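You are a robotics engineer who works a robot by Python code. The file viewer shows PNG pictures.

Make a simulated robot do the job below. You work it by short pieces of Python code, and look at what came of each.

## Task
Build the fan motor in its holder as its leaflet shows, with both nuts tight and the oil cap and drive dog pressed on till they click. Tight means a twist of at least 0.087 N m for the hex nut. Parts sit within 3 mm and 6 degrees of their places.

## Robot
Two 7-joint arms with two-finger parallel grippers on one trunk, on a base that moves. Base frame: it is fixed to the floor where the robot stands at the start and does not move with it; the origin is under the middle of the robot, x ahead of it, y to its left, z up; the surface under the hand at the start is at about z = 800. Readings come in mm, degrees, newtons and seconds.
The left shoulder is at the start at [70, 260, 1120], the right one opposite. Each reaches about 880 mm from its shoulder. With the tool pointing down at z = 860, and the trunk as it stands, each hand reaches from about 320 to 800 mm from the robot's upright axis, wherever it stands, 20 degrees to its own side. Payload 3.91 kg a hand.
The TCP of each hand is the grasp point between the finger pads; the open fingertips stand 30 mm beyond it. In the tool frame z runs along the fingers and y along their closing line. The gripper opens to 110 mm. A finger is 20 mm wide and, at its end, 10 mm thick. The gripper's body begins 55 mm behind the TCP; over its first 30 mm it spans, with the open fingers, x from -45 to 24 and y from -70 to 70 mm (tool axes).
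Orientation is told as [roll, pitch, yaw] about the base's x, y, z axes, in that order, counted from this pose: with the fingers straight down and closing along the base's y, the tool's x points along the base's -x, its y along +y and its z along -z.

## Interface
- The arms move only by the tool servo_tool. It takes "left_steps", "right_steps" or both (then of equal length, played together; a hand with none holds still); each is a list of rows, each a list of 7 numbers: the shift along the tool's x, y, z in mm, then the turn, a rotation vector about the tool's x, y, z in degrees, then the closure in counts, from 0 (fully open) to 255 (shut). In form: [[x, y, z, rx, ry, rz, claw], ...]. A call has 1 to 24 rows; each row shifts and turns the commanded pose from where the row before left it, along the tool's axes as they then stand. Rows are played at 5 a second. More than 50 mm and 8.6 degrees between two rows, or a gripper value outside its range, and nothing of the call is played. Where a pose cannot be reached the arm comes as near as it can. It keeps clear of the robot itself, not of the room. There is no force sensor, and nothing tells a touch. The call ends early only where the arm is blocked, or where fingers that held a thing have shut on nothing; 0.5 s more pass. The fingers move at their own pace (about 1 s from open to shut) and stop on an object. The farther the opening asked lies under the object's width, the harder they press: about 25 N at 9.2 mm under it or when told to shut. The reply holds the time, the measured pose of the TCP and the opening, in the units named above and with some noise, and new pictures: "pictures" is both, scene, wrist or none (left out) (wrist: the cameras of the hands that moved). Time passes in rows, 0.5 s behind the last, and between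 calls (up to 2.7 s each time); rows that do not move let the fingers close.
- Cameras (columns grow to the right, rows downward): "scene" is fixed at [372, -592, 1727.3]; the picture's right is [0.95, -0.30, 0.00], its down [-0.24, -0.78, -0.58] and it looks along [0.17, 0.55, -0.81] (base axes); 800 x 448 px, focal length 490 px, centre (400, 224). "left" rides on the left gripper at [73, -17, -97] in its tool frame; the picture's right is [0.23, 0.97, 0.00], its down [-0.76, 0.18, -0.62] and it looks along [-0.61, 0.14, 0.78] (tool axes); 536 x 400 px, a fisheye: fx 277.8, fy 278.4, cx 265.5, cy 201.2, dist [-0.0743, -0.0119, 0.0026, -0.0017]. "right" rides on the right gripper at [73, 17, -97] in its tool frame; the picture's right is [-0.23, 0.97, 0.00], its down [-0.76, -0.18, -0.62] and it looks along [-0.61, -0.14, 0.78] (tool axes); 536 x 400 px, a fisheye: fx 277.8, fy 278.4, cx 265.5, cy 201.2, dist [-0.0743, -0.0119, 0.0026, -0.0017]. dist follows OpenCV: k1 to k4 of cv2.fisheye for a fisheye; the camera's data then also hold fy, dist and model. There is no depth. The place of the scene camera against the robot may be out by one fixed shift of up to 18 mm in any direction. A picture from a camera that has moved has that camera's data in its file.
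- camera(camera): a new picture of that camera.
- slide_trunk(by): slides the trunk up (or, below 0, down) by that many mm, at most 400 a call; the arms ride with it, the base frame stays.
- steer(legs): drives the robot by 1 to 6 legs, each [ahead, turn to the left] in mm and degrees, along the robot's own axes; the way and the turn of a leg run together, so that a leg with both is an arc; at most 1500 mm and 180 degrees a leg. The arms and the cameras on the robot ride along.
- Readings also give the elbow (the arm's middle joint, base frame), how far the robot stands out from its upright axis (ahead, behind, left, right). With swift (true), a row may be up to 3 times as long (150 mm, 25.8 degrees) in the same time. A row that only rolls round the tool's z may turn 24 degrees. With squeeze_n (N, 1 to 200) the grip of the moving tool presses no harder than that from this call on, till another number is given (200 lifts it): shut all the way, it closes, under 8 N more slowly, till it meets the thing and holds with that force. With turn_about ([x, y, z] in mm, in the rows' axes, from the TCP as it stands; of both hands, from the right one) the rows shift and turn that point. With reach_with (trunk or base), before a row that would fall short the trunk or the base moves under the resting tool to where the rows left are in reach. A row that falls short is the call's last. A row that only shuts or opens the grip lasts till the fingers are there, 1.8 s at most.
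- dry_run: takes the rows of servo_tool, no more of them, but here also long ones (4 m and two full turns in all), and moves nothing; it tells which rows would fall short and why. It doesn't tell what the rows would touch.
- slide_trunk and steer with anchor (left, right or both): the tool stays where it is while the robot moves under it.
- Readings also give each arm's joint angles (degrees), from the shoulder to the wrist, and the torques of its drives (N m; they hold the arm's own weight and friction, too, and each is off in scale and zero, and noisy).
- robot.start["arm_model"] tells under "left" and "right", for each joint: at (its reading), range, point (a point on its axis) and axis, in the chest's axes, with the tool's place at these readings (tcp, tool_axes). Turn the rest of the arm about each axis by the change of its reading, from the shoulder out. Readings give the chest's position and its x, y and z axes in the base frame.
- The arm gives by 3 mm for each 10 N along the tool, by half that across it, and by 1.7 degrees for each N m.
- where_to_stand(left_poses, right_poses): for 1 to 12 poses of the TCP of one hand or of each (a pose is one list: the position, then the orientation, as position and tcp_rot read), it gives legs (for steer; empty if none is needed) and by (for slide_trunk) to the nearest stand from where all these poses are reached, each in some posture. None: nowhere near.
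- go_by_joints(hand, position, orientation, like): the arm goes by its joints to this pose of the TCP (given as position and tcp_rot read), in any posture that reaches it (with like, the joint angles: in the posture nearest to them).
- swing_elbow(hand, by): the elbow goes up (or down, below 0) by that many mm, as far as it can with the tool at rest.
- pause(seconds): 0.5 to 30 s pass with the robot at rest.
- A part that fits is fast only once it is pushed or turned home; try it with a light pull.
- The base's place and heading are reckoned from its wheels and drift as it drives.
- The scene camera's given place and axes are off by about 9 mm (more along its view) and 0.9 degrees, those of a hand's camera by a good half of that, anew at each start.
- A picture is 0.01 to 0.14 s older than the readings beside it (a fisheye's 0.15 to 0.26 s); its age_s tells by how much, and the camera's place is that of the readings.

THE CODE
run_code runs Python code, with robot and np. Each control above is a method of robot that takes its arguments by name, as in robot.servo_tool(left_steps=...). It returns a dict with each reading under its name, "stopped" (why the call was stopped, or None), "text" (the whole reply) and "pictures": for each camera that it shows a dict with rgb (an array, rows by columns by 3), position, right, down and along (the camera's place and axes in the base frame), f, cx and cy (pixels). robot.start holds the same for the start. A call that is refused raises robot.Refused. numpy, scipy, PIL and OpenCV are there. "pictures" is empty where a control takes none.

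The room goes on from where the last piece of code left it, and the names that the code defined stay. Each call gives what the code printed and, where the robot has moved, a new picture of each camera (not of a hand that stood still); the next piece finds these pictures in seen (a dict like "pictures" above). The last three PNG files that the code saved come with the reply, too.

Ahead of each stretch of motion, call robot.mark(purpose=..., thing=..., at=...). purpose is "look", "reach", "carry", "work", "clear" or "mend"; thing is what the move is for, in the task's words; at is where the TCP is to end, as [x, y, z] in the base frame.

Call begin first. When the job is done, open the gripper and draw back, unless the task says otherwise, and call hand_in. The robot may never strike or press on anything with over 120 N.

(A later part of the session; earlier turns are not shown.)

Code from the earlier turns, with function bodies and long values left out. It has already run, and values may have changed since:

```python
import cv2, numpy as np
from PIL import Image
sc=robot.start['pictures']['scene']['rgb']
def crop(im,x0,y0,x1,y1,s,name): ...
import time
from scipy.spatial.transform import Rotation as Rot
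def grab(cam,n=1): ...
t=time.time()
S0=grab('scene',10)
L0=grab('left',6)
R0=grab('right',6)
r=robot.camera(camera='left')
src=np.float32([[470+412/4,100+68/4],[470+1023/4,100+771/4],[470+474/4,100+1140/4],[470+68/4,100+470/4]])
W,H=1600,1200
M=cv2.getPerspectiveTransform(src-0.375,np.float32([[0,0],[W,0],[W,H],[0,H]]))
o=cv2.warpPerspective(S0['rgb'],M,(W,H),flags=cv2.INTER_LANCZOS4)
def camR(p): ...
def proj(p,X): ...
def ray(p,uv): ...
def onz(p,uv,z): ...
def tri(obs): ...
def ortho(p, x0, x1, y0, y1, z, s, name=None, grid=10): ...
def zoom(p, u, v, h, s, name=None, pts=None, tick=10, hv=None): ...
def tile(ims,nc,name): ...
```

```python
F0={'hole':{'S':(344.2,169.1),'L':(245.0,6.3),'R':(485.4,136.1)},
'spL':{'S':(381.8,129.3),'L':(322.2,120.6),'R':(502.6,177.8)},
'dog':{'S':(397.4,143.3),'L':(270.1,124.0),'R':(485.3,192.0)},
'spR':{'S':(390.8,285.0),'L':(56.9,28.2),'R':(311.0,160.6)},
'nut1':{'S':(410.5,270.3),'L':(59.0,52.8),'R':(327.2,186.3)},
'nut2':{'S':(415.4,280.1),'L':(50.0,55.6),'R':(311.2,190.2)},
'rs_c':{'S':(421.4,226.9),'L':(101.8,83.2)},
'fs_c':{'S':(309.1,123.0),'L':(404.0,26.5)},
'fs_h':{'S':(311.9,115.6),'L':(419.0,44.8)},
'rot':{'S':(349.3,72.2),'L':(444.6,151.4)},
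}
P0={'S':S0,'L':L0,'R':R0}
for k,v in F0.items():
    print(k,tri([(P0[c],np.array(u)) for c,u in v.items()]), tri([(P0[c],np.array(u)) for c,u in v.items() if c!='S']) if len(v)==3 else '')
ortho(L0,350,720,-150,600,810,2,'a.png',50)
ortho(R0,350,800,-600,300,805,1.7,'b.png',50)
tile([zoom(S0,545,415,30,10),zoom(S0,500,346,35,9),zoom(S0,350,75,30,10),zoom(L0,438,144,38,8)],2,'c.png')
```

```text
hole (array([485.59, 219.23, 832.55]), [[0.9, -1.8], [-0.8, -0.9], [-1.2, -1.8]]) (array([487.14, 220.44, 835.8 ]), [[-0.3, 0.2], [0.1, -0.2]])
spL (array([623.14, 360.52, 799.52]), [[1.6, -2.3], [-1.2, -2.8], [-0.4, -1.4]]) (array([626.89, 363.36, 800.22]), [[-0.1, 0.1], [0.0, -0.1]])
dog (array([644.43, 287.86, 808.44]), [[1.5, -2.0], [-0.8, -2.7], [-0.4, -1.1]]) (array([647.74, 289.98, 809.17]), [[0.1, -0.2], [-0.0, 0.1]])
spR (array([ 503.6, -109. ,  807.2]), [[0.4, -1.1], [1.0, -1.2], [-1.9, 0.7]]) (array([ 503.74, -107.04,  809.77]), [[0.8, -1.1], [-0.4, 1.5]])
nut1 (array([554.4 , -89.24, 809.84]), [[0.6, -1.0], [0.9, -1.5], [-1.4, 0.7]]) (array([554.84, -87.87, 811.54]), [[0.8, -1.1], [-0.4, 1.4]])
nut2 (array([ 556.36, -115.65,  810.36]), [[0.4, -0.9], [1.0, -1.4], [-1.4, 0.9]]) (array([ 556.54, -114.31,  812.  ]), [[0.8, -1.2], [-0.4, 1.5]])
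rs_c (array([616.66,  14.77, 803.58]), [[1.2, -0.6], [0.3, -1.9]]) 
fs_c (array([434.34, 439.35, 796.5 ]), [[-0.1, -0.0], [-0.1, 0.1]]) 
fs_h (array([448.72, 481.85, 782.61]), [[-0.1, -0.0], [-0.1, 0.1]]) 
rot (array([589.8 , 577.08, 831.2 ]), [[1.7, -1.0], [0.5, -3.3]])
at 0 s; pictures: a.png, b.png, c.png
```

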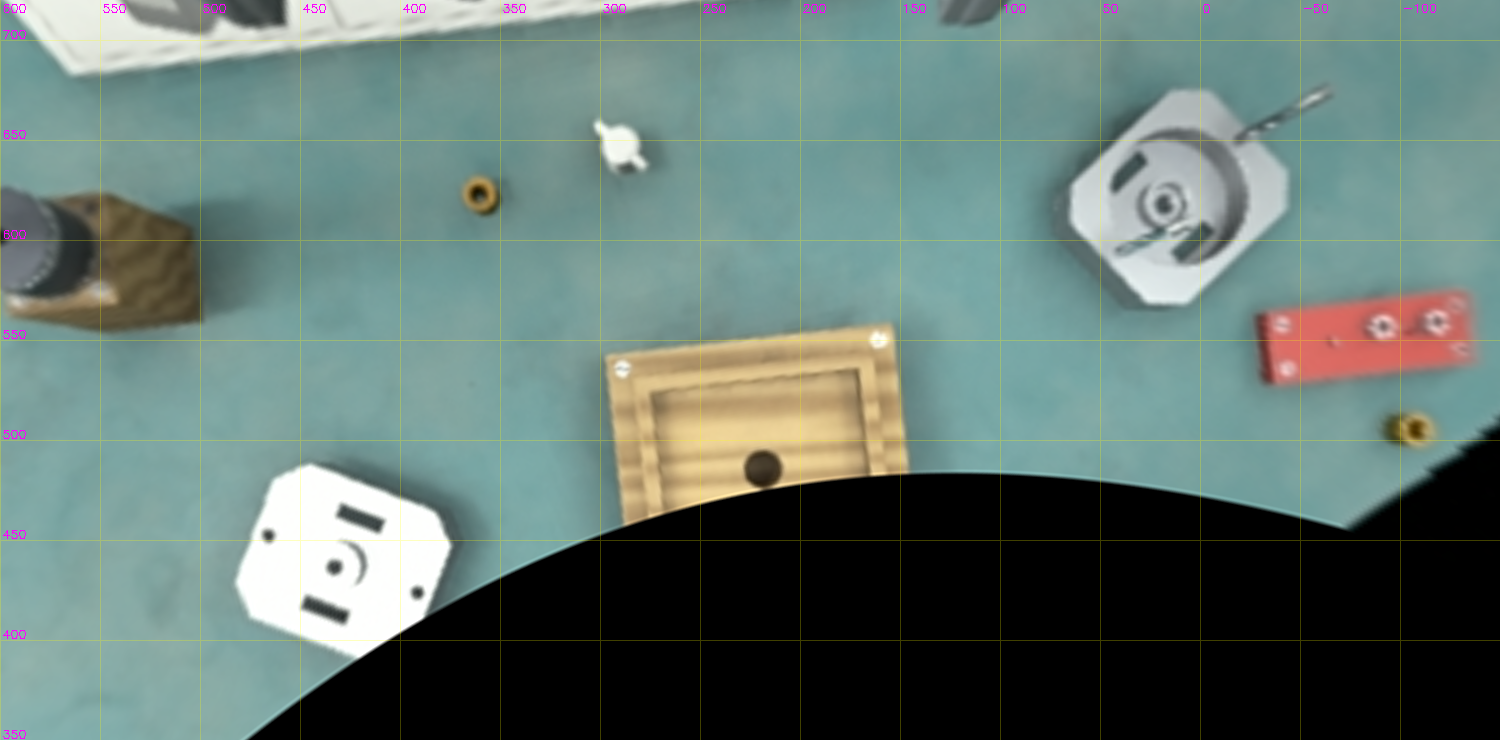

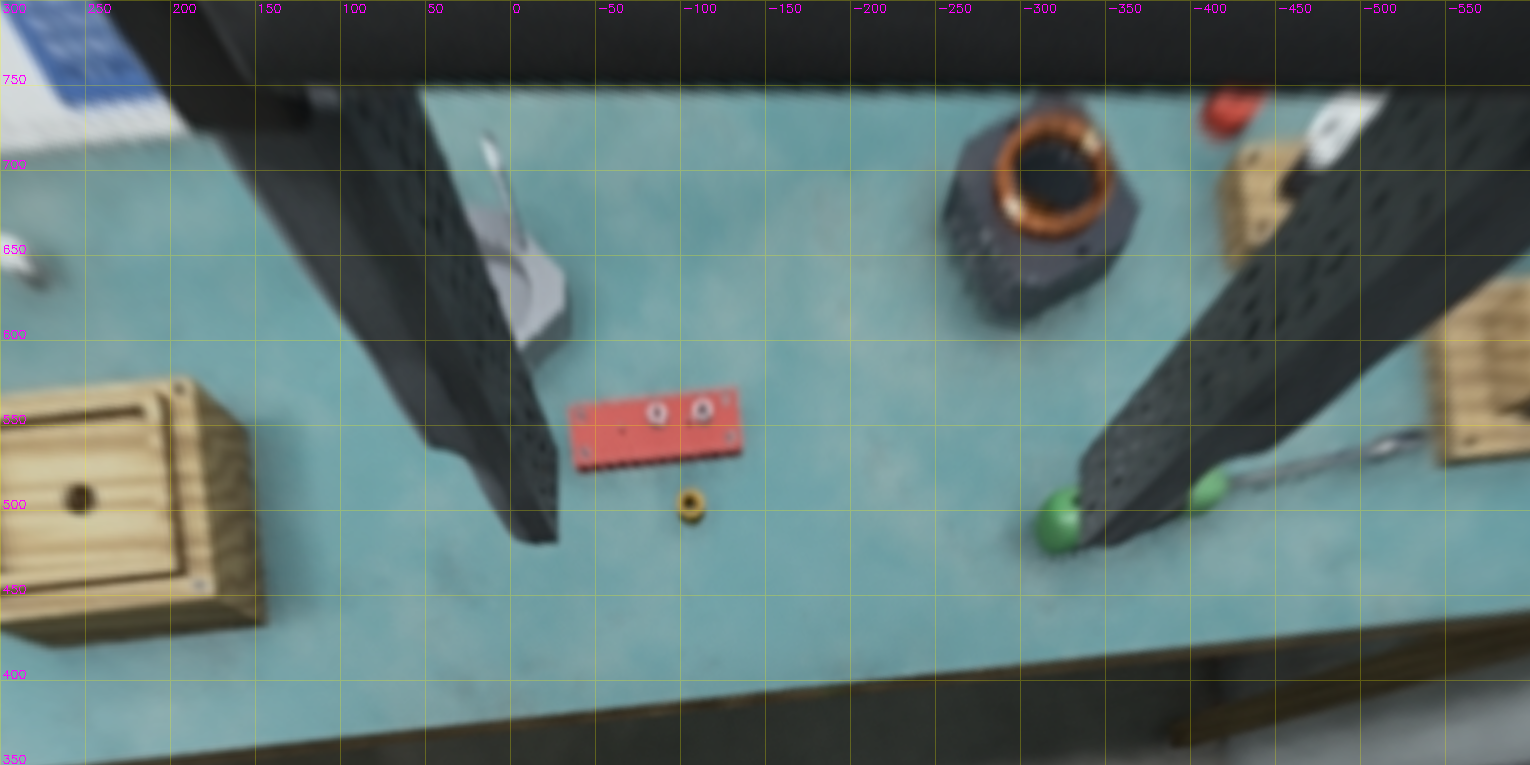

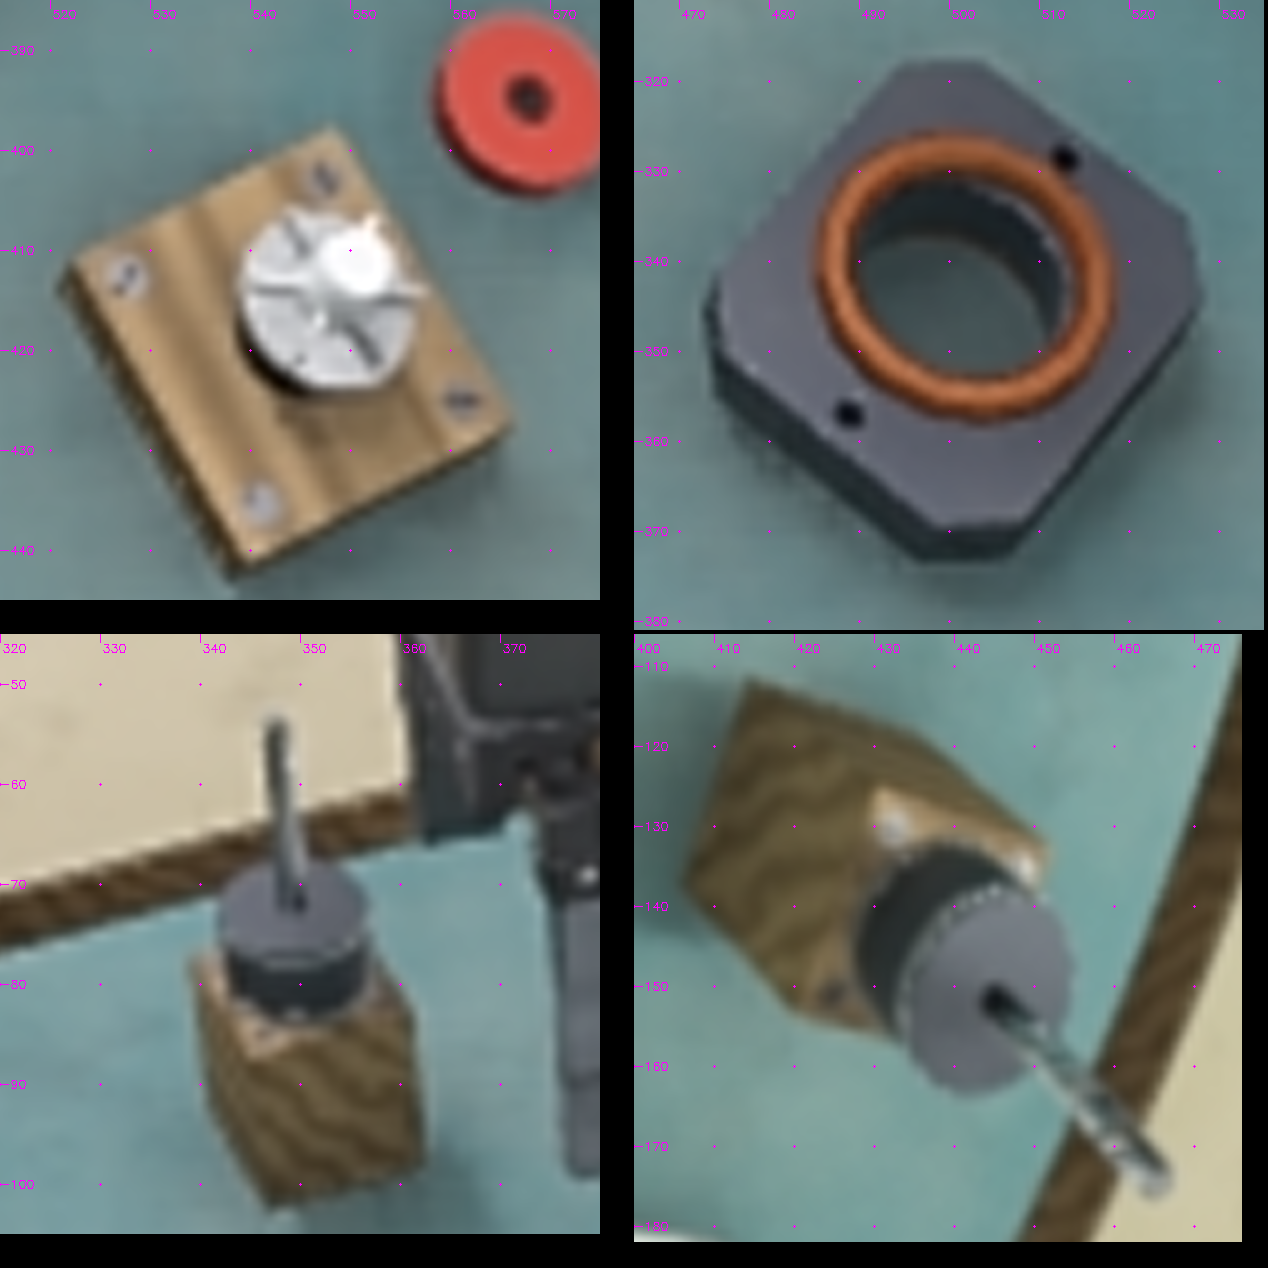

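```python
R0T=np.diag([-1.,1,-1])
def Rof(rot): return Rot.from_euler('xyz',rot,degrees=True).as_matrix()@R0T
def rotof(R): return Rot.from_matrix(R@R0T.T).as_euler('xyz',degrees=True)
st=robot.start
for h in ['left','right']:
    p=st['pictures'][h]; R=Rof(st[h+'_tcp_rot']); t=np.array(st[h+'_position'])
    print(h,R.T@(p['position']-t)); print(np.round(R.T@camR(p),4).tolist())
    for i in range(4):
        q=robot.camera(camera=h); qq=q['pictures'][h]; print(qq['position'],qq['right'].tolist(),qq['along'].tolist())
print(q.keys())
def fpts(p,h,op):
    R=Rof(st[h+'_tcp_rot']); t=np.array(st[h+'_position'])
    P=[]
    for s in (-1,1):
        for x in (-10,10):
            for z in np.arange(-30,31,2): P.append([x,s*op/2,z])
            for y in np.arange(0,11,2): P.append([x,s*(op/2+y),30])
        for x in np.arange(-10,11,2): P.append([x,s*op/2,30])
    return np.array(P)@R.T+t
tile([zoom(L0,140,175,45,8,pts=[fpts(L0,'left',110)]),zoom(L0,375,215,45,8,pts=[fpts(L0,'left',110)]),zoom(R0,155,210,45,8,pts=[fpts(R0,'right',110)]),zoom(R0,385,170,45,8,pts=[fpts(R0,'right',110)])],2,'a.png')
print(robot.where_to_stand(right_poses=[[617,15,835,0,0,-45],[486,220,880,0,0,-84]]))
print(robot.where_to_stand(right_poses=[[617,15,835,0,0,45],[486,220,880,0,0,6]]))
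print(robot.where_to_stand(right_poses=[[745,-428,832,0,0,0]]))
```

```text
left [ 73.87 -16.26 -97.43]
[[0.2302, -0.7609, -0.6066], [0.9731, 0.182, 0.141], [0.0031, -0.6228, 0.7824]]
[ 501.2  249.2 1175.6] [-0.2285, 0.9736, -0.0014] [0.6069, 0.1414, -0.7822]
[ 501.2  249.2 1175.6] [-0.2285, 0.9736, -0.0014] [0.6069, 0.1414, -0.7822]
[ 501.2  249.2 1175.6] [-0.2285, 0.9736, -0.0014] [0.6069, 0.1414, -0.7822]
[ 501.2  249.2 1175.6] [-0.2285, 0.9736, -0.0014] [0.6069, 0.1414, -0.7822]
right [ 73.53  17.54 -96.57]
[[-0.2286, -0.7618, -0.6062], [0.9735, -0.1774, -0.1441], [0.0022, -0.6231, 0.7821]]
[ 287.  -125.4 1161.6] [0.2286, 0.9736, 0.0016] [0.6076, -0.1414, -0.7816]
[ 287.  -125.4 1161.6] [0.2286, 0.9736, 0.0016] [0.6076, -0.1414, -0.7816]
[ 287.  -125.4 1161.6] [0.2286, 0.9736, 0.0016] [0.6076, -0.1414, -0.7816]
[ 287.  -125.4 1161.6] [0.2286, 0.9736, 0.0016] [0.6076, -0.1414, -0.7816]
dict_keys(['stopped', 'text', 'taken', 'pictures'])
{'stopped': None, 'text': 'legs: [[0.0, 45.0], [106.1, 0.0], [0.0, -45.0]]\nby: 0.0', 'legs': [[0.0, 45.0], [106.1, 0.0], [0.0, -45.0]], 'by': 0.0, 'pictures': {}}
{'stopped': None, 'text': 'legs: [[0.0, 63.4], [167.7, 0.0], [0.0, -63.4]]\nby: 0.0', 'legs': [[0.0, 63.4], [167.7, 0.0], [0.0, -63.4]], 'by': 0.0, 'pictures': {}}
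{'stopped': None, 'text': 'legs: [[0.0, -26.6], [167.7, 0.0], [0.0, 26.6]]\nby: 0.0', 'legs': [[0.0, -26.6], [167.7, 0.0], [0.0, 26.6]], 'by': 0.0, 'pictures': {}}
at 0 s; pictures: scene, a.png
```

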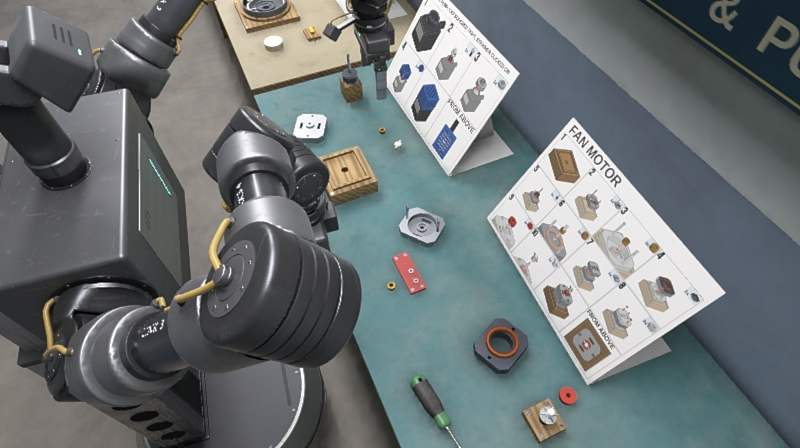

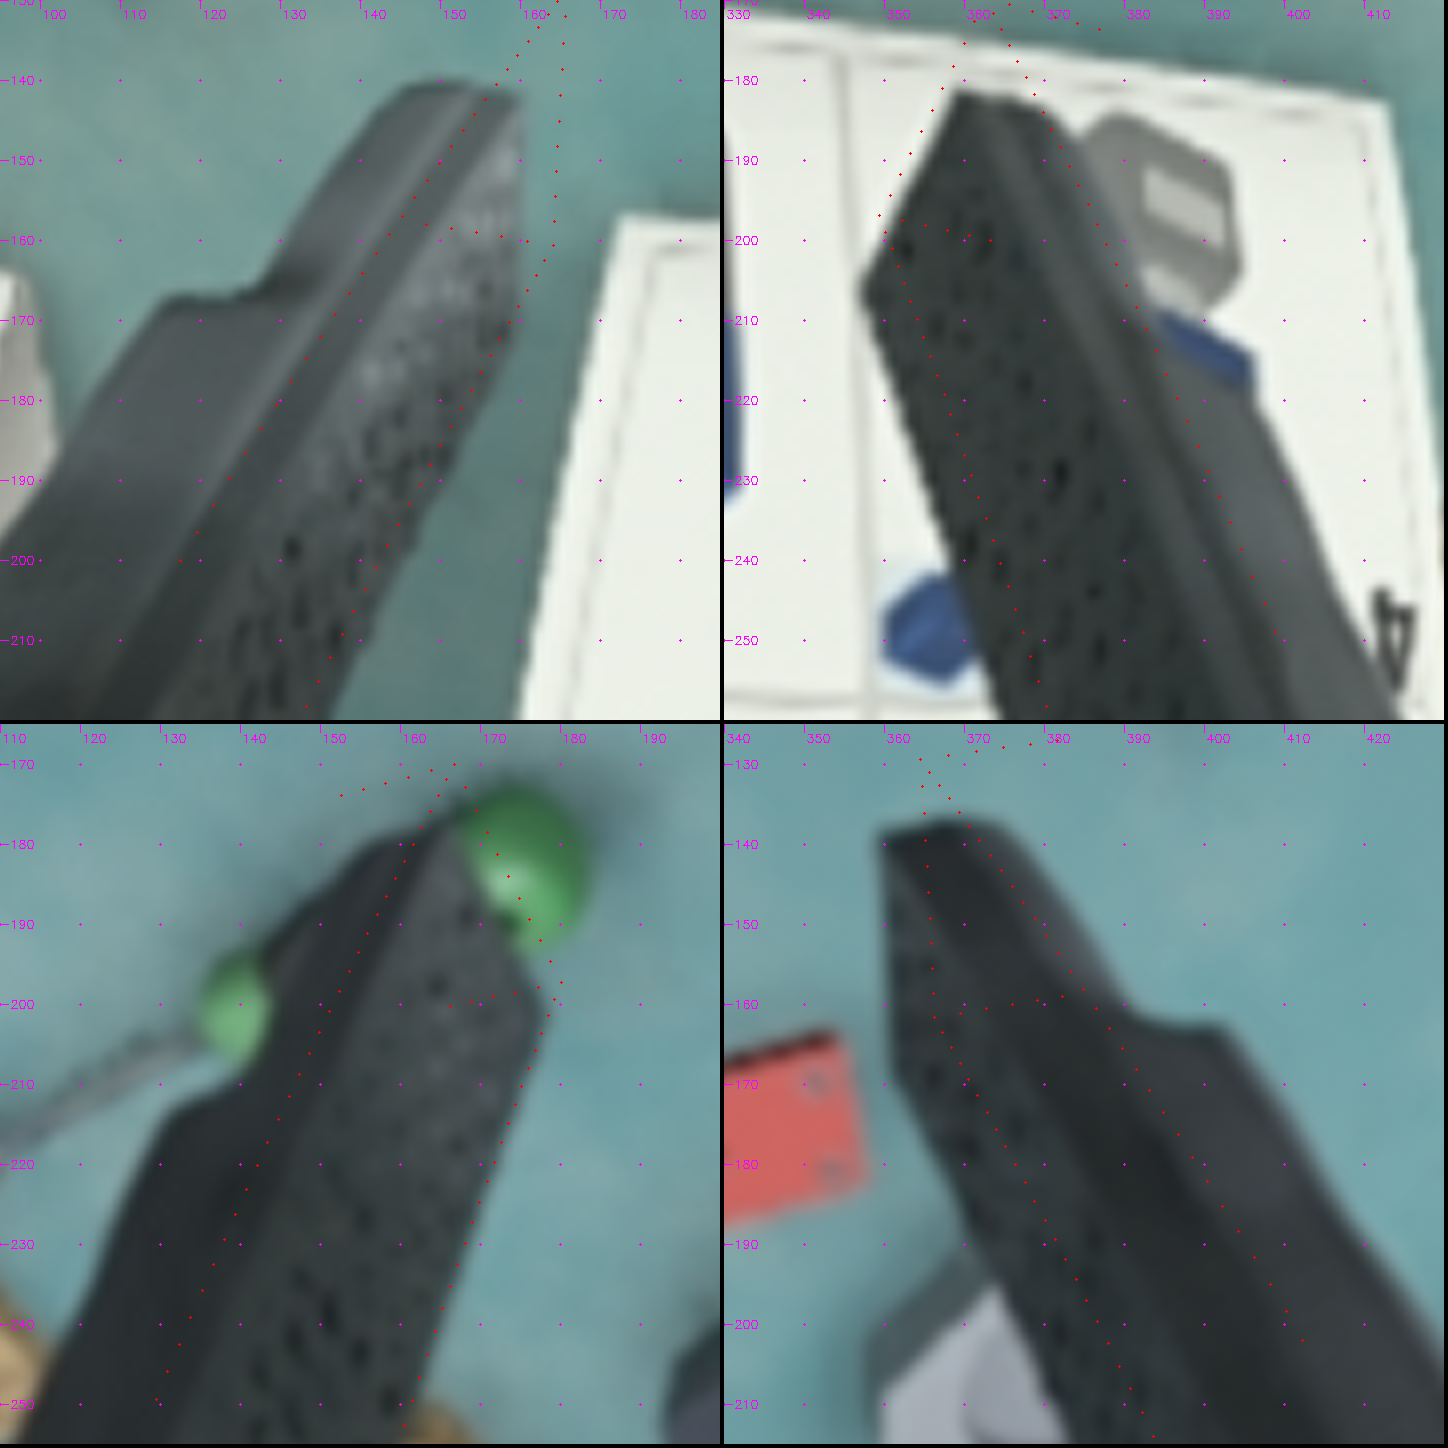

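```python
from scipy.optimize import least_squares
AM=robot.start['arm_model']
def fk(h,q,chest=np.array([0.5,0.3,1121.7]),allp=False):
    m=AM[h]; R=np.eye(3); t=np.zeros(3); P=[]; A=[]
    for i in range(7):
        a=np.array(m['axis'][i]); a/=np.linalg.norm(a); p=np.array(m['point'][i])
        P.append(R@p+t+chest); A.append(R@a)
        Ri=Rot.from_rotvec(a*np.radians(q[i]-m['at'][i])).as_matrix()
        t=t+R@(p-Ri@p); R=R@Ri
    T=R@np.array(m['tcp'])+t+chest; RR=R@np.array(m['tool_axes']).T
    if allp: return T,RR,np.array(P),np.array(A)
    return T,RR
def ik(h,pos,rot,q0=None,chest=np.array([0.5,0.3,1121.7]),mar=0):
    m=AM[h]; rg=np.array(m['range']); q0=np.array(m['at'] if q0 is None else q0,float)
    q0=np.clip(q0,rg[:,0]+mar+.01,rg[:,1]-mar-.01)
    Rt=Rof(rot)
    def f(q):
        T,R=fk(h,q,chest); return np.r_[T-pos,np.degrees(Rot.from_matrix(Rt.T@R).as_rotvec())*5,(q-q0)*0.002]
    s=least_squares(f,q0,bounds=(rg[:,0]+mar,rg[:,1]-mar),max_nfev=60)
    return s.x,np.linalg.norm(s.fun[:6])
tests=[('right',[617,15,835],-45),('right',[486,220,880],-84),('right',[486,220,980],-84),('right',[672,-298,835],-60),('right',[745,-428,832],-30),('right',[503,-108,832],-30),
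('left',[617,15,835],-45),('left',[486,220,880],-84),('left',[486,220,1020],-84),('left',[503,-108,832],-60),('left',[556,-115,836],-60),('left',[585,530,920],-30),('left',[435,430,835],-30),('left',[645,288,835],-30)]
for dz in [0,-80,-160]:
    print('dz',dz)
    for h,p,y in tests:
        q,e=ik(h,np.array(p,float),[0,0,y],chest=np.array([0.5,0.3,1121.7+dz])); print(h,p,y,q.round(0),round(e,2))
```

```text
dz 0
right [617, 15, 835] -45 [  96.  -16. -119.   42.  -72.   27. -164.] 0.0
right [486, 220, 880] -84 [ 97. -23. -96.  62. -77.   9. -99.] 57.62
right [486, 220, 980] -84 [ 114.  -23. -102.   66.  -71.   27.  -93.] 57.55
right [672, -298, 835] -60 [ 101.   16. -133.   54.  -62.   31. -168.] 0.0
right [745, -428, 832] -30 [ 105.   23. -147.   62.  -39.   26. -172.] 129.82
right [503, -108, 832] -30 [ 103.   13. -117.  101.  -64.    8. -152.] 0.0
left [617, 15, 835] -45 [  98.  -10. -120.   52.  -69.   25.  110.] 0.0
left [486, 220, 880] -84 [ 112.   29. -120.  114.  -66.   10.   88.] 0.0
left [486, 220, 1020] -84 [ 126.   30. -113.  111.  -76.   28.   85.] 0.0
left [503, -108, 832] -60 [  96.  -19. -108.   64.  -74.   14.  114.] 0.0
left [556, -115, 836] -60 [  95.  -23. -110.   46.  -76.   18.  100.] 9.78
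left [585, 530, 920] -30 [ 115.   43. -136.   63.  -73.   29.   77.] 0.0
left [435, 430, 835] -30 [ 114.   59. -131.  115.  -67.    3.  112.] 0.0
left [645, 288, 835] -30 [ 104.   20. -133.   67.  -59.   26.  110.] 0.0
dz -80
right [617, 15, 835] -45 [ 106.  -15. -123.   47.  -72.   37. -161.] 0.0
right [486, 220, 880] -84 [ 111.  -23. -100.   65.  -73.   23.  -94.] 57.29
right [486, 220, 980] -84 [ 129.  -23. -110.   67.  -59.   45.  -86.] 60.33
right [672, -298, 835] -60 [ 109.   16. -134.   55.  -67.   37. -170.] 0.0
right [745, -428, 832] -30 [ 114.   24. -147.   66.  -43.   29. -172.] 134.2
right [503, -108, 832] -30 [ 113.   13. -114.  104.  -67.   17. -151.] 0.0
left [617, 15, 835] -45 [ 105.  -10. -117.   52.  -76.   30.  107.] 0.0
left [486, 220, 880] -84 [ 120.   30. -114.  114.  -72.   20.   87.] 0.0
left [486, 220, 1020] -84 [ 137.   27. -115.  105.  -78.   39.   79.] 0.0
left [503, -108, 832] -60 [ 110.  -19. -112.   69.  -70.   27.  120.] 0.0
left [556, -115, 836] -60 [ 107.  -23. -115.   51.  -73.   31.  106.] 8.91
left [585, 530, 920] -30 [ 125.   38. -146.   60.  -75.   39.   74.] 0.0
left [435, 430, 835] -30 [ 125.   60. -128.  117.  -77.   12.  113.] 0.0
left [645, 288, 835] -30 [ 112.   19. -133.   68.  -65.   32.  108.] 0.0
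dz -160
right [617, 15, 835] -45 [ 117.  -18. -132.   48.  -68.   52. -158.] 0.01
right [486, 220, 880] -84 [ 126.  -23. -108.   67.  -63.   40.  -88.] 59.38
right [486, 220, 980] -84 [ 143.  -23. -123.   66.  -35.   62.  -72.] 65.22
right [672, -298, 835] -60 [ 119.   11. -146.   56.  -63.   50. -168.] 0.0
right [745, -428, 832] -30 [ 122.   24. -147.   69.  -46.   32. -172.] 142.58
right [503, -108, 832] -30 [ 122.   14. -112.  103.  -69.   27. -152.] 0.0
left [617, 15, 835] -45 [ 115.  -12. -123.   50.  -77.   43.  105.] 0.0
left [486, 220, 880] -84 [ 129.   29. -113.  110.  -76.   31.   84.] 0.0
left [486, 220, 1020] -84 [ 147.   21. -123.   94.  -80.   52.   68.] 0.0
left [503, -108, 832] -60 [ 118.  -19. -108.   66.  -76.   35.  115.] 0.0
left [556, -115, 836] -60 [ 121.  -23. -124.   57.  -62.   48.  115.] 12.37
left [585, 530, 920] -30 [ 130.   34. -147.   54.  -84.   44.   66.] 11.46
left [435, 430, 835] -30 [ 136.   58. -127.  116.  -84.   22.  111.] 0.0
left [645, 288, 835] -30 [ 120.   17. -136.   65.  -69.   41.  104.] 0.0
at 0 s; pictures: none, as the robot has not moved
```

```python
def Rz(a): return Rot.from_euler('z',a,degrees=True).as_matrix()
tests=[('right',[617,15,835],-45),('right',[486,220,870],-84),('right',[486,220,1000],-84),('right',[482,257,930],-84),('right',[672,-298,835],-150),('right',[745,-428,832],-100),('right',[503,-108,832],-60),
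('left',[486,220,880],-84),('left',[486,220,1020],-84),('left',[585,530,920],-30),('left',[585,530,1000],-30),('left',[435,430,835],-30),('left',[645,288,835],-30),('left',[623,360,832],-30)]
for hd,fw in [(12,0),(16,0),(20,0),(16,30)]:
    print('hd',hd,fw)
    for h,p,y in tests:
        pr=Rz(-hd)@(np.array(p,float)-Rz(hd/2)@[fw,0,0])
        q,e=ik(h,pr,[0,0,y-hd]); print(h,p,y,q.round(0),round(e,2))
print(robot.where_to_stand(right_poses=[p+[0,0,y] for h,p,y in tests if h=='right'],left_poses=[p+[0,0,y] for h,p,y in tests if h=='left'])['text'])
```

```text
hd 12 0
right [617, 15, 835] -45 [ 100.    7. -118.   72.  -67.   18. -147.] 0.0
right [486, 220, 870] -84 [ 103.  -22. -113.   60.  -72.   24.  -91.] 0.0
right [486, 220, 1000] -84 [ 118.  -23. -112.   57.  -77.   40.  -95.] 0.0
right [482, 257, 930] -84 [ 107.  -23. -105.   56.  -78.   24.  -94.] 20.24
right [672, -298, 835] -150 [ 100.   41. -117.   71.  -73.   13.  -78.] 0.0
right [745, -428, 832] -100 [  92.   29. -147.   22.  -62.   51. -152.] 6.53
right [503, -108, 832] -60 [ 104.   29. -117.  115.  -67.    2. -114.] 0.0
left [486, 220, 880] -84 [ 109.   13. -116.   99.  -66.   15.   79.] 0.0
left [486, 220, 1020] -84 [ 125.   13. -114.   97.  -70.   32.   77.] 0.0
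left [585, 530, 920] -30 [ 107.   18. -144.   41.  -67.   47.   73.] 0.0
left [585, 530, 1000] -30 [ 111.   14. -147.   32.  -80.   54.   61.] 6.43
left [435, 430, 835] -30 [ 110.   39. -129.  104.  -61.    9.  110.] 0.0
left [645, 288, 835] -30 [  96.   -5. -136.   33.  -65.   41.   94.] 0.01
left [623, 360, 832] -30 [ 100.    6. -136.   48.  -59.   36.   96.] 0.0
hd 16 0
right [617, 15, 835] -45 [ 102.   13. -120.   79.  -65.   16. -143.] 0.0
right [486, 220, 870] -84 [ 102.  -15. -111.   67.  -72.   20.  -87.] 0.0
right [486, 220, 1000] -84 [ 117.  -16. -109.   65.  -77.   35.  -90.] 0.0
right [482, 257, 930] -84 [ 109.  -23. -113.   55.  -75.   32.  -92.] 0.0
right [672, -298, 835] -150 [ 103.   48. -121.   77.  -71.   13.  -75.] 0.0
right [745, -428, 832] -100 [  97.   37. -147.   32.  -60.   46. -149.] 0.0
right [503, -108, 832] -60 [ 104.   34. -118.  119.  -67.    1. -112.] 0.0
left [486, 220, 880] -84 [ 108.    8. -116.   94.  -65.   17.   76.] 0.0
left [486, 220, 1020] -84 [ 123.    8. -112.   91.  -72.   32.   73.] 0.0
left [585, 530, 920] -30 [ 102.    9. -147.   28.  -69.   53.   68.] 5.25
left [585, 530, 1000] -30 [ 110.    9. -147.   31.  -76.   55.   64.] 16.85
left [435, 430, 835] -30 [ 108.   33. -128.  100.  -60.   11.  108.] 0.0
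left [645, 288, 835] -30 [  94.  -13. -147.   27.  -58.   52.   98.] 4.2
left [623, 360, 832] -30 [  96.   -3. -141.   35.  -60.   44.   92.] 0.0
hd 20 0
right [617, 15, 835] -45 [ 103.   19. -120.   85.  -65.   14. -139.] 0.0
right [486, 220, 870] -84 [ 102.   -9. -110.   74.  -72.   18.  -82.] 0.0
right [486, 220, 1000] -84 [ 117.  -10. -107.   72.  -78.   32.  -86.] 0.0
right [482, 257, 930] -84 [ 109.  -16. -110.   63.  -75.   28.  -87.] 0.0
right [672, -298, 835] -150 [ 106.   55. -124.   82.  -71.   12.  -73.] 0.0
right [745, -428, 832] -100 [  98.   46. -138.   36.  -67.   37. -154.] 0.0
right [503, -108, 832] -60 [ 106.   39. -120.  123.  -67.   -0. -109.] 0.0
left [486, 220, 880] -84 [ 109.    2. -118.   89.  -63.   19.   74.] 0.0
left [486, 220, 1020] -84 [ 124.    2. -115.   87.  -68.   36.   70.] 0.0
left [585, 530, 920] -30 [ 102.    4. -147.   28.  -66.   54.   71.] 16.92
left [585, 530, 1000] -30 [ 110.    5. -147.   31.  -72.   56.   68.] 27.67
left [435, 430, 835] -30 [ 107.   27. -127.   95.  -59.   13.  107.] 0.0
left [645, 288, 835] -30 [  94.  -17. -147.   26.  -56.   51.   99.] 17.68
left [623, 360, 832] -30 [  94.  -11. -147.   26.  -58.   51.   91.] 6.61
hd 16 30
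right [617, 15, 835] -45 [ 103.   15. -119.   88.  -65.   13. -137.] 0.0
right [486, 220, 870] -84 [ 103.  -14. -108.   75.  -72.   18.  -80.] 0.0
right [486, 220, 1000] -84 [ 118.  -14. -105.   73.  -77.   32.  -83.] 0.0
right [482, 257, 930] -84 [ 110.  -21. -108.   64.  -75.   27.  -84.] 0.0
right [672, -298, 835] -150 [ 105.   52. -121.   87.  -71.   10.  -70.] 0.0
right [745, -428, 832] -100 [ 102.   46. -137.   48.  -65.   31. -148.] 0.0
right [503, -108, 832] -60 [ 104.   35. -118.  126.  -67.   -1. -106.] 0.0
left [486, 220, 880] -84 [ 109.    9. -115.  102.  -65.   14.   82.] 0.0
left [486, 220, 1020] -84 [ 124.   10. -110.  100.  -71.   31.   79.] 0.0
left [585, 530, 920] -30 [ 110.   17. -143.   51.  -62.   43.   80.] 0.0
left [585, 530, 1000] -30 [ 115.   13. -147.   43.  -72.   53.   70.] 0.0
left [435, 430, 835] -30 [ 109.   36. -127.  107.  -61.    7.  112.] 0.0
left [645, 288, 835] -30 [  97.   -6. -128.   41.  -68.   33.   95.] 0.0
left [623, 360, 832] -30 [ 100.    5. -130.   53.  -63.   31.   96.] 0.0
legs: [[0.0, 26.6], [167.7, 0.0], [0.0, -11.6]]
by: 100.0
at 0 s; pictures: scene
```

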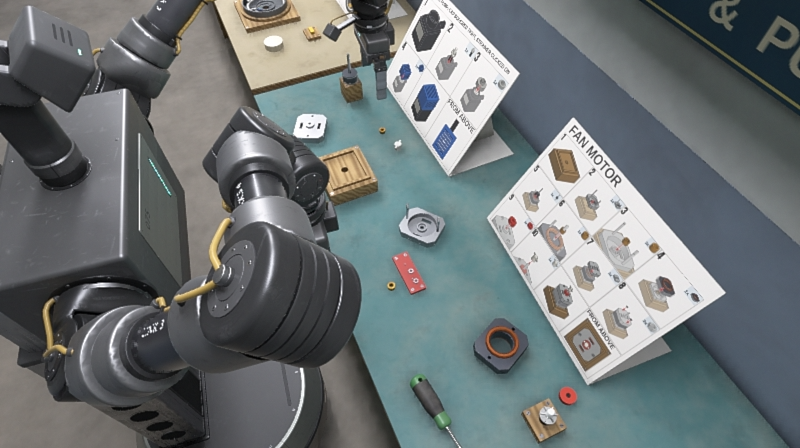

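```python
robot.mark(purpose='reach',thing='rear end shield',at=[466,-19,1065])
r=robot.steer(legs=[[80,17]]); print(r['text'])
last=r
S1=grab('scene',6); L1=grab('left',6); R1=grab('right',6)
for h,p in [('left',L1),('right',R1)]:
    R=Rof(r[h+'_tcp_rot']); t=np.array(r[h+'_position'])
    print(h,R.T@(p['position']-t)); print(np.round(R.T@camR(p),4).tolist())
crop(L1['rgb'],0,0,536,300,3,'b.png')
crop(R1['rgb'],0,0,536,300,3,'c.png')
```

```text
clock: 2.0
left_position: [549.9, 434.3, 1079.4]
left_tcp_rot: [0.0, 0.0, 17.1]
left_opening: 110.1
left_joint angles: [128.8, 23.1, -120.8, 80.4, -83.7, 36.8, 139.5]
left_joint torques: [21.61, -4.12, 7.59, -3.16, 0.07, -0.37, -0.02]
left_elbow: [308.2, 482.2, 1333.1]
right_position: [462.6, -20.1, 1065.3]
right_tcp_rot: [0.1, -0.2, 17.1]
right_opening: 109.9
right_joint angles: [135.0, 24.5, -99.0, 132.7, -67.6, 36.3, -157.7]
right_joint torques: [17.6, -0.16, 4.07, -4.51, 0.44, -0.29, -0.01]
right_elbow: [504.9, -265.8, 1369.1]
trunk travel left (down, up): [-630.0, 310.0]
robot x, y, heading: [77.4, 13.2, 17.2]
stands out: [628.0, 284.0, 467.0, 458.0]
chest position: [78.5, 10.1, 1121.7]
chest axes: [[0.956, 0.2934, 0.0005], [-0.2934, 0.956, 0.0004], [-0.0003, -0.0005, 1.0]]
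left [ 72.03 -17.49 -96.5 ]
[[0.2274, -0.7613, -0.6072], [0.9738, 0.1783, 0.1411], [0.0008, -0.6234, 0.7819]]
right [ 70.89  17.58 -97.32]
[[-0.2288, -0.7625, -0.6051], [0.9735, -0.1791, -0.1423], [0.0001, -0.6216, 0.7833]]
at 2 s; pictures: scene, right, left, b.png, c.png
```

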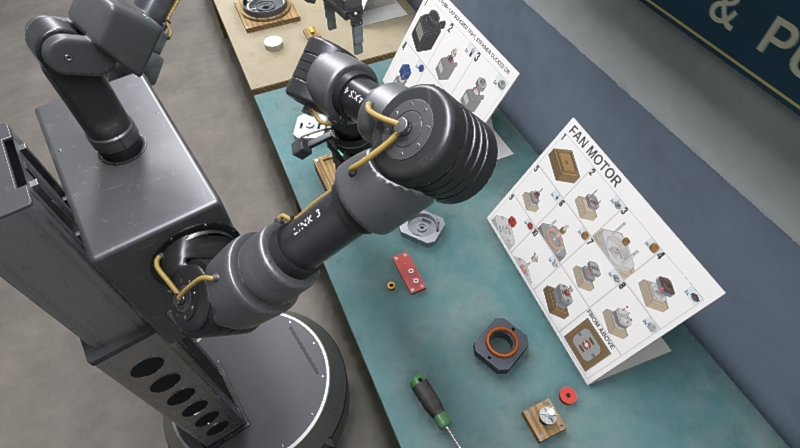

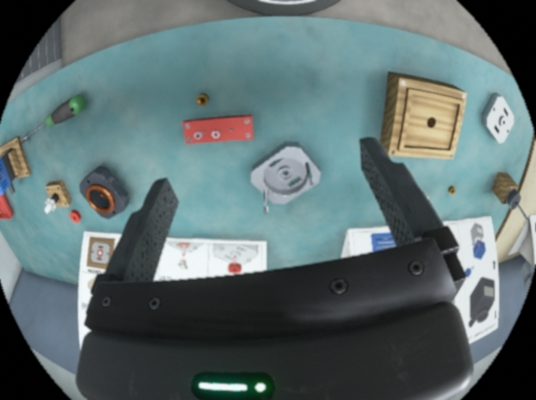

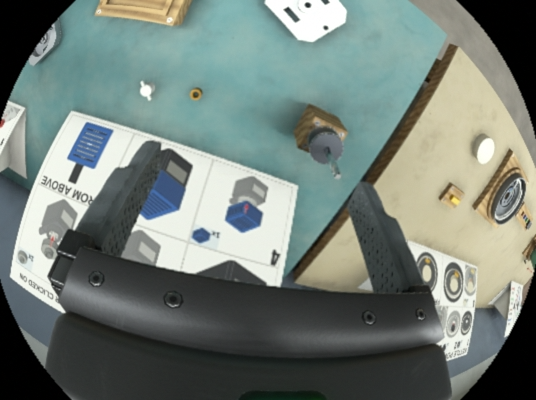

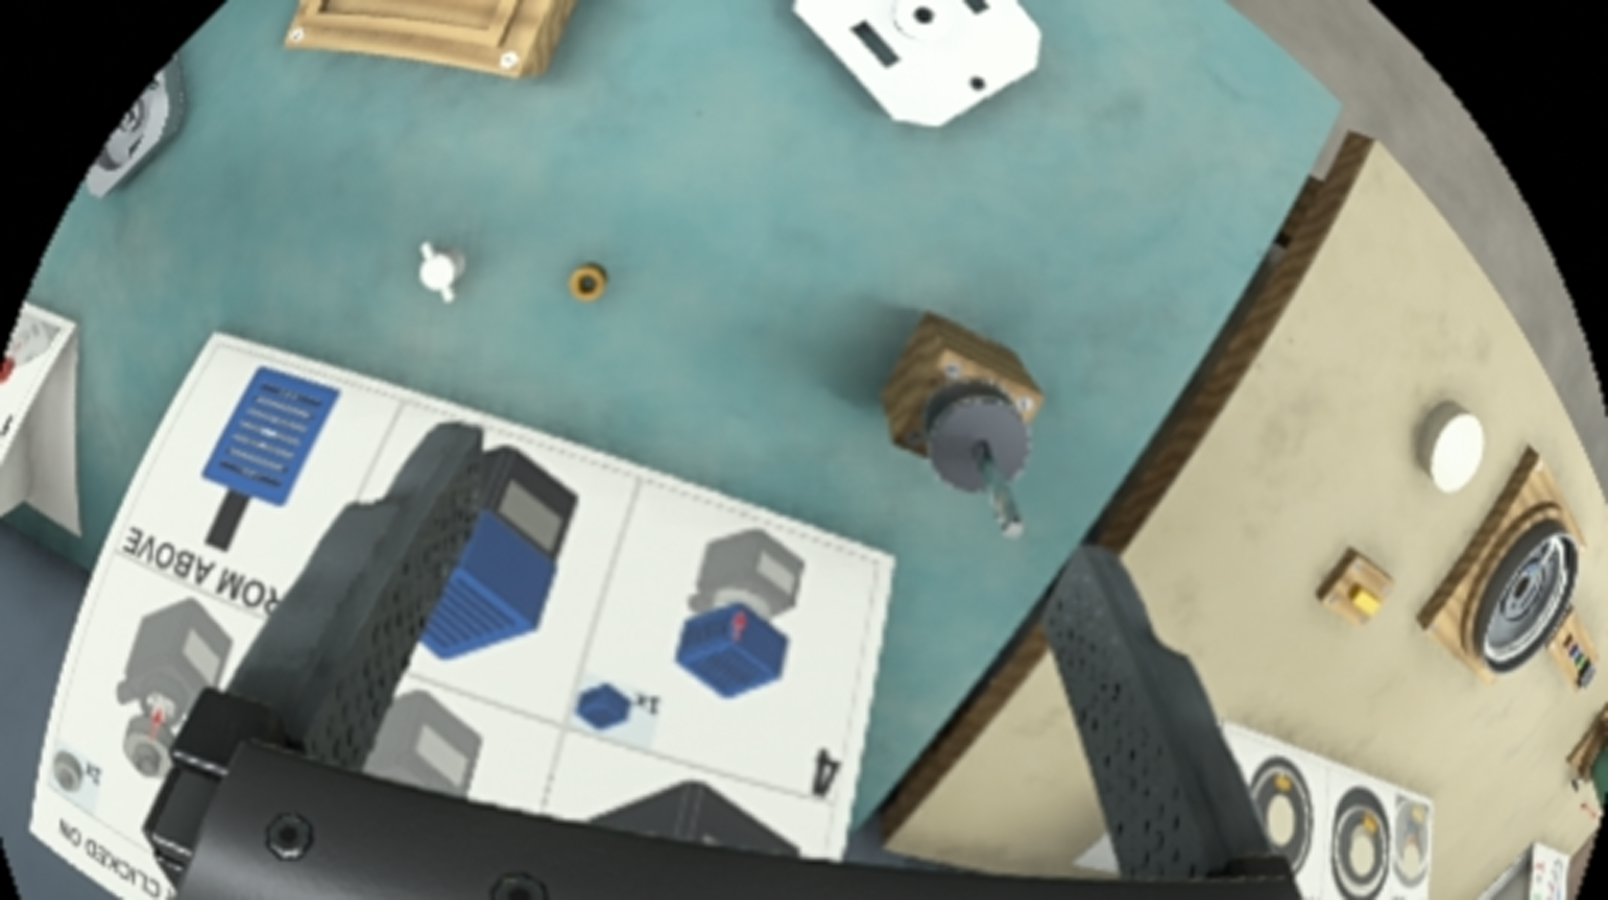

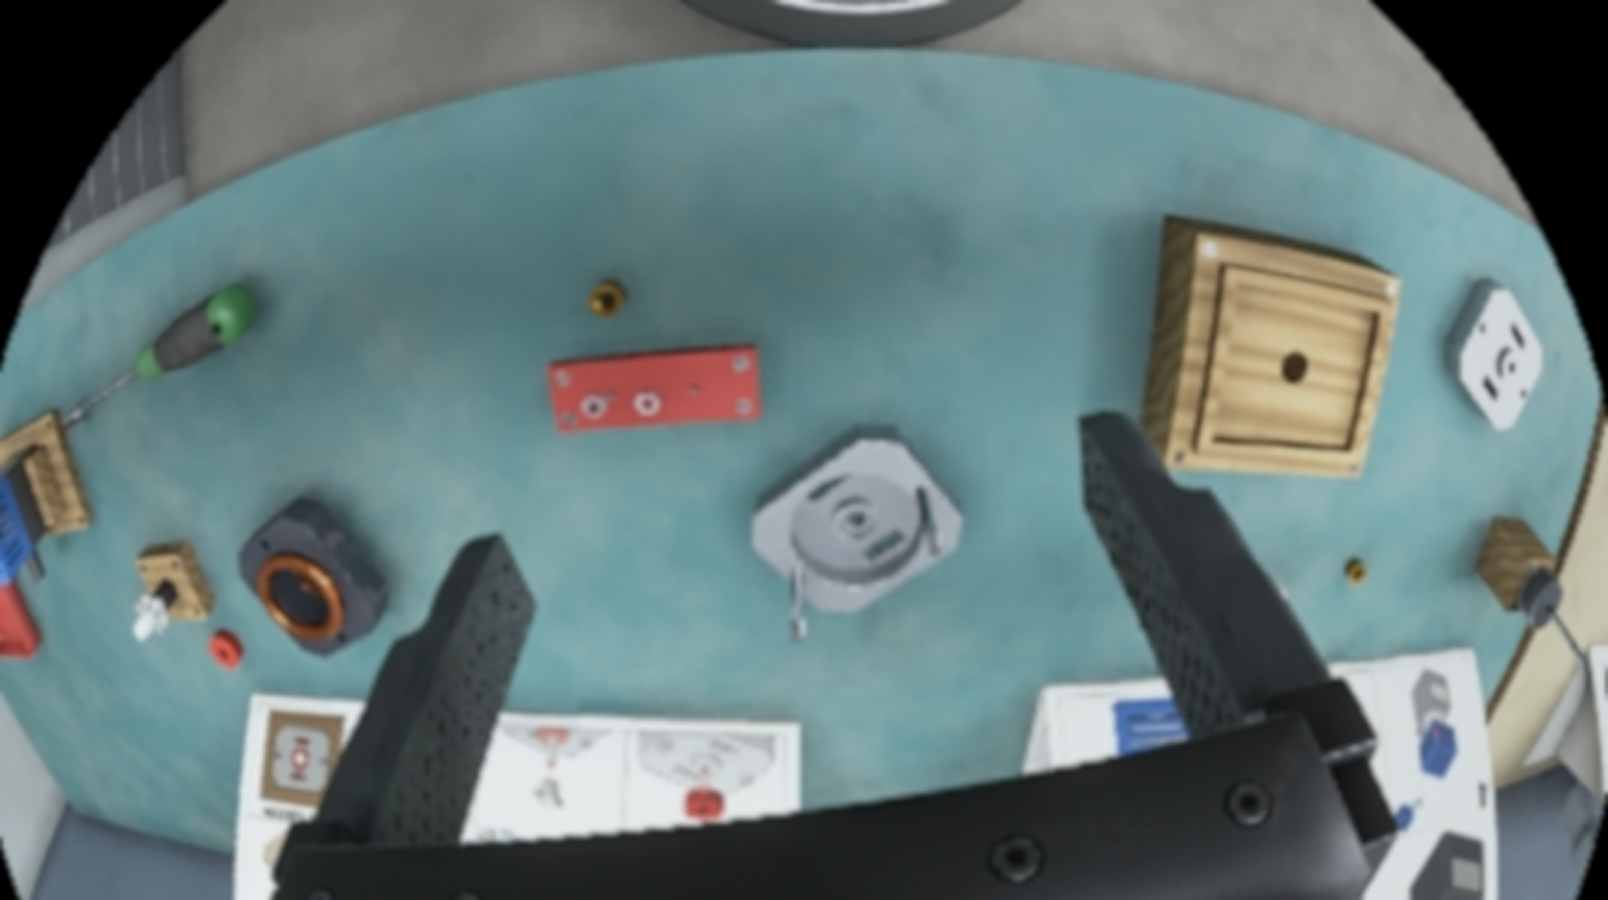

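```python
def nomHE(h):
    s=-1 if h=='left' else 1
    t=np.array([73,17*s,-97.])
    al=-t/np.linalg.norm(t)
    al=np.array([-0.6066,-0.1413*s,0.7823]); al/=np.linalg.norm(al)
    rt=np.array([-0.2285*s,0.9735,0.0]); rt-=al*(rt@al); rt/=np.linalg.norm(rt)
    return np.stack([rt,np.cross(al,rt),al],1),t
def tcp_from_pic(h,p):
    Rc,tc=nomHE(h); R=camR(p)@Rc.T; return p['position']-R@tc,R
for h,ps in [('left',[L0,L1]),('right',[R0,R1])]:
    for p,rd in zip(ps,[robot.start,r]):
        t,R=tcp_from_pic(h,p)
        T,RR=fk(h,rd[h+'_joint angles'],np.zeros(3)); C=np.array(rd['chest axes']).T
        print(h,p['position'],t,rotof(R),rd[h+'_position'],C@T+rd['chest position'],rotof(C@RR), C.T@(t-rd['chest position']))
print(np.linalg.norm(L0['position']-R0['position']),np.linalg.norm(L1['position']-R1['position']))
print(seen['right']['position'],seen['left']['position'])
print(robot.dry_run(right_steps=[[0,0,0,0,0,0,0]]))
```

```text
left [ 501.2  249.2 1175.6] [ 574.23  266.2  1078.62] [-0.03 -0.03  0.04] [575.1, 265.5, 1078.2] [ 574.92  265.54 1079.58] [ 0.    0.01 -0.02] [573.74 265.9  -42.96]
left [ 486.2  396.4 1175.9] [ 551.05  434.12 1078.95] [ 0.01 -0.04 17.07] [549.9, 434.3, 1079.4] [ 550.02  432.06 1080.35] [ 0.11 -0.02 17.01] [576.14 266.7  -43.1 ]
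right [ 287.  -125.4 1161.6] [ 360.12 -142.41 1064.69] [ 0.03 -0.08 -0.04] [360.7, -142.6, 1065.1] [ 359.71 -142.84 1066.43] [ 0.16 -0.16  0.01] [ 359.63 -142.71  -56.94]
right [ 389.4  -24.4 1162.4] [ 464.3   -19.09 1065.51] [ 0.07 -0.1  17.05] [462.6, -20.1, 1065.3] [ 463.38  -21.41 1066.34] [ 0.19 -0.15 17.11] [ 360.24 -141.13  -56.29]
431.74390557366297 432.0013078683906
[ 389.4  -24.4 1162.4] [ 486.2  396.4 1175.9]
{'stopped': None, 'text': 'every row is in reach', 'every row is in reach': '', 'pictures': {}}
at 2 s; pictures: scene
```

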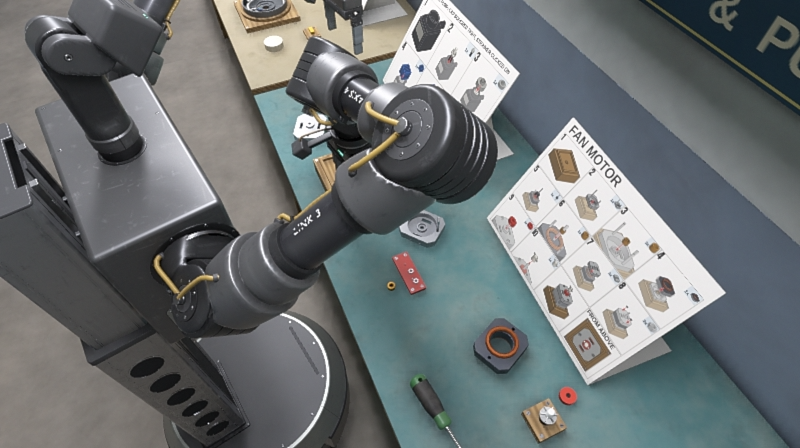

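```python
from scipy.spatial.transform import Slerp
import pickle
cmd={h:tcp_from_pic(h,p) for h,p in [('left',L1),('right',R1)]}
claw={'left':0,'right':0}
PICS={'left':[],'right':[]}
def store(h,p,tag,stand=1):
    p['h']=h; p['tag']=tag; p['stand']=stand; p['t'],p['R']=tcp_from_pic(h,p); p['op']=last[h+'_opening']; p['rd']={k:v for k,v in last.items() if k not in('pictures','text')}; p['cmd']=cmd[h]
    p['i']=len(PICS[h]); PICS[h].append(p); return p
store('left',L0,'start',0);store('right',R0,'start',0);store('left',L1,'stand');store('right',R1,'stand')
def snap(h,tag='',n=6,quiet=False):
    p=store(h,grab(h,n),tag)
    if not quiet: print(h[0].upper()+str(p['i']),tag,'tcp',p['t'],rotof(p['R']),'| err',p['t']-cmd[h][0],np.degrees(Rot.from_matrix(p['R']@cmd[h][1].T).as_rotvec()),'op',p['op'])
    return p
def cnt(op): return float(np.clip((110-op)/110*255,0,255))
def plan(h,wps,v=35,w=8.0,blend=40,n=None,start=None):
    # wps: list of (pos, rot or R); returns list of poses along a rounded path with soft start and end
    t0,Rs=cmd[h] if start is None else start
    P=[np.array(t0)]+[np.array(a,float) for a,b in wps]
    RR=[Rs]+[(b if np.shape(b)==(3,3) else Rof(b)) for a,b in wps]
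    E=[rotof(R) for R in RR]
    for i in range(1,len(E)): E[i][2]+=360*np.round((E[i-1][2]-E[i][2])/360)
    Q=np.c_[np.array(P),np.array(E)]
    pts=[Q[0]]
    for i in range(1,len(Q)-1):
        l0=np.linalg.norm(Q[i,:3]-Q[i-1,:3]); l1=np.linalg.norm(Q[i+1,:3]-Q[i,:3])
        b=blend[i-1] if np.ndim(blend) else blend
        a=Q[i]+(Q[i-1]-Q[i])*min(0.5 if i>1 else 1,b/max(l0,1e-6)); c=Q[i]+(Q[i+1]-Q[i])*min(0.5 if i<len(Q)-2 else 1,b/max(l1,1e-6))
        for s in np.linspace(0,1,15): pts.append((1-s)**2*a+2*s*(1-s)*Q[i]+s*s*c)
    pts.append(Q[-1]); pts=np.array(pts); d=np.diff(pts,axis=0)
    c=np.maximum(np.linalg.norm(d[:,:3],axis=1)/v,np.linalg.norm(d[:,3:],axis=1)/w)+1e-9
    s=np.r_[0,np.cumsum(c)]; L=s[-1]
    N=n or max(1,int(np.ceil(L+min(2,L))))
    k=np.arange(N)+1.; wv=np.minimum(1,np.minimum(k,N+1-k)/3); u=np.cumsum(wv)/wv.sum()*L
    out=np.stack([np.interp(u,s,pts[:,j]) for j in range(6)],1)
    return [(o[:3],Rof(o[3:])) for o in out]
def torows(h,poses,cl):
    t,R=cmd[h]; rows=[]
    for (a,B),c in zip(poses,cl):
        rows.append([*map(float,R.T@(a-t)),*map(float,np.degrees(Rot.from_matrix(R.T@B).as_rotvec())),float(c)]); t,R=a,B
    return rows
def play(d,dry=False,**kw):
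    # d: {hand:(poses,claw or None or list)}
    global last
    N=max(len(v[0]) for v in d.values()); full={}
    for h,(ps,c) in d.items():
        ps=list(ps)+[ps[-1] if ps else cmd[h]]*(N-len(ps))
        c=claw[h] if c is None else c
        cl=[c]*N if np.ndim(c)==0 else list(c)+[c[-1]]*(N-len(c))
        full[h]=(ps,cl)
    for i in range(0,N,24):
        args={h+'_steps':torows(h,ps[i:i+24],cl[i:i+24]) for h,(ps,cl) in full.items()}
        if dry:
            print(N,'rows:',robot.dry_run(**args)['text']); return
        last=robot.servo_tool(**args,**kw)
        for h,(ps,cl) in full.items():
            cmd[h]=ps[i:i+24][-1]; claw[h]=cl[i:i+24][-1]
        if last['stopped']:
            print('STOPPED',last['text']); break
    for h in d: print(h,N,'rows; pos',last[h+'_position'],last[h+'_tcp_rot'],'op',last[h+'_opening'],'q',last[h+'_joint angles'],'chest',last['chest position'][2],'t',last['clock'])
    return last
def go(h,wps,c=None,v=35,w=8.0,blend=40,n=None,dry=False,**kw):
    return play({h:(plan(h,wps,v,w,blend,n),c)},dry=dry,**kw)
wp=[([595,10,965],[0,0,-35])]
go('right',wp+[([617,15,835],[0,0,-45])],dry=True)
robot.mark(purpose='reach',thing='rear end shield',at=[617,15,835])
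go('right',wp); p=snap('right','to rs')
crop(p['rgb'],0,0,536,300,3,'c.png')
```

```text
12 rows: every row is in reach
right 9 rows; pos [594.6, 9.2, 964.6] [0.2, 0.1, -35.0] op 109.9 q [118.9, 20.9, -111.9, 109.1, -70.7, 21.7, -131.2] chest 1120.2 t 4.2
R2 to rs tcp [596.12  10.35 964.89] [  0.22   0.04 -34.88] | err [ 1.12  0.35 -0.11] [ 0.2  -0.09  0.12] op 109.9
at 4 s; pictures: scene, right, c.png
```

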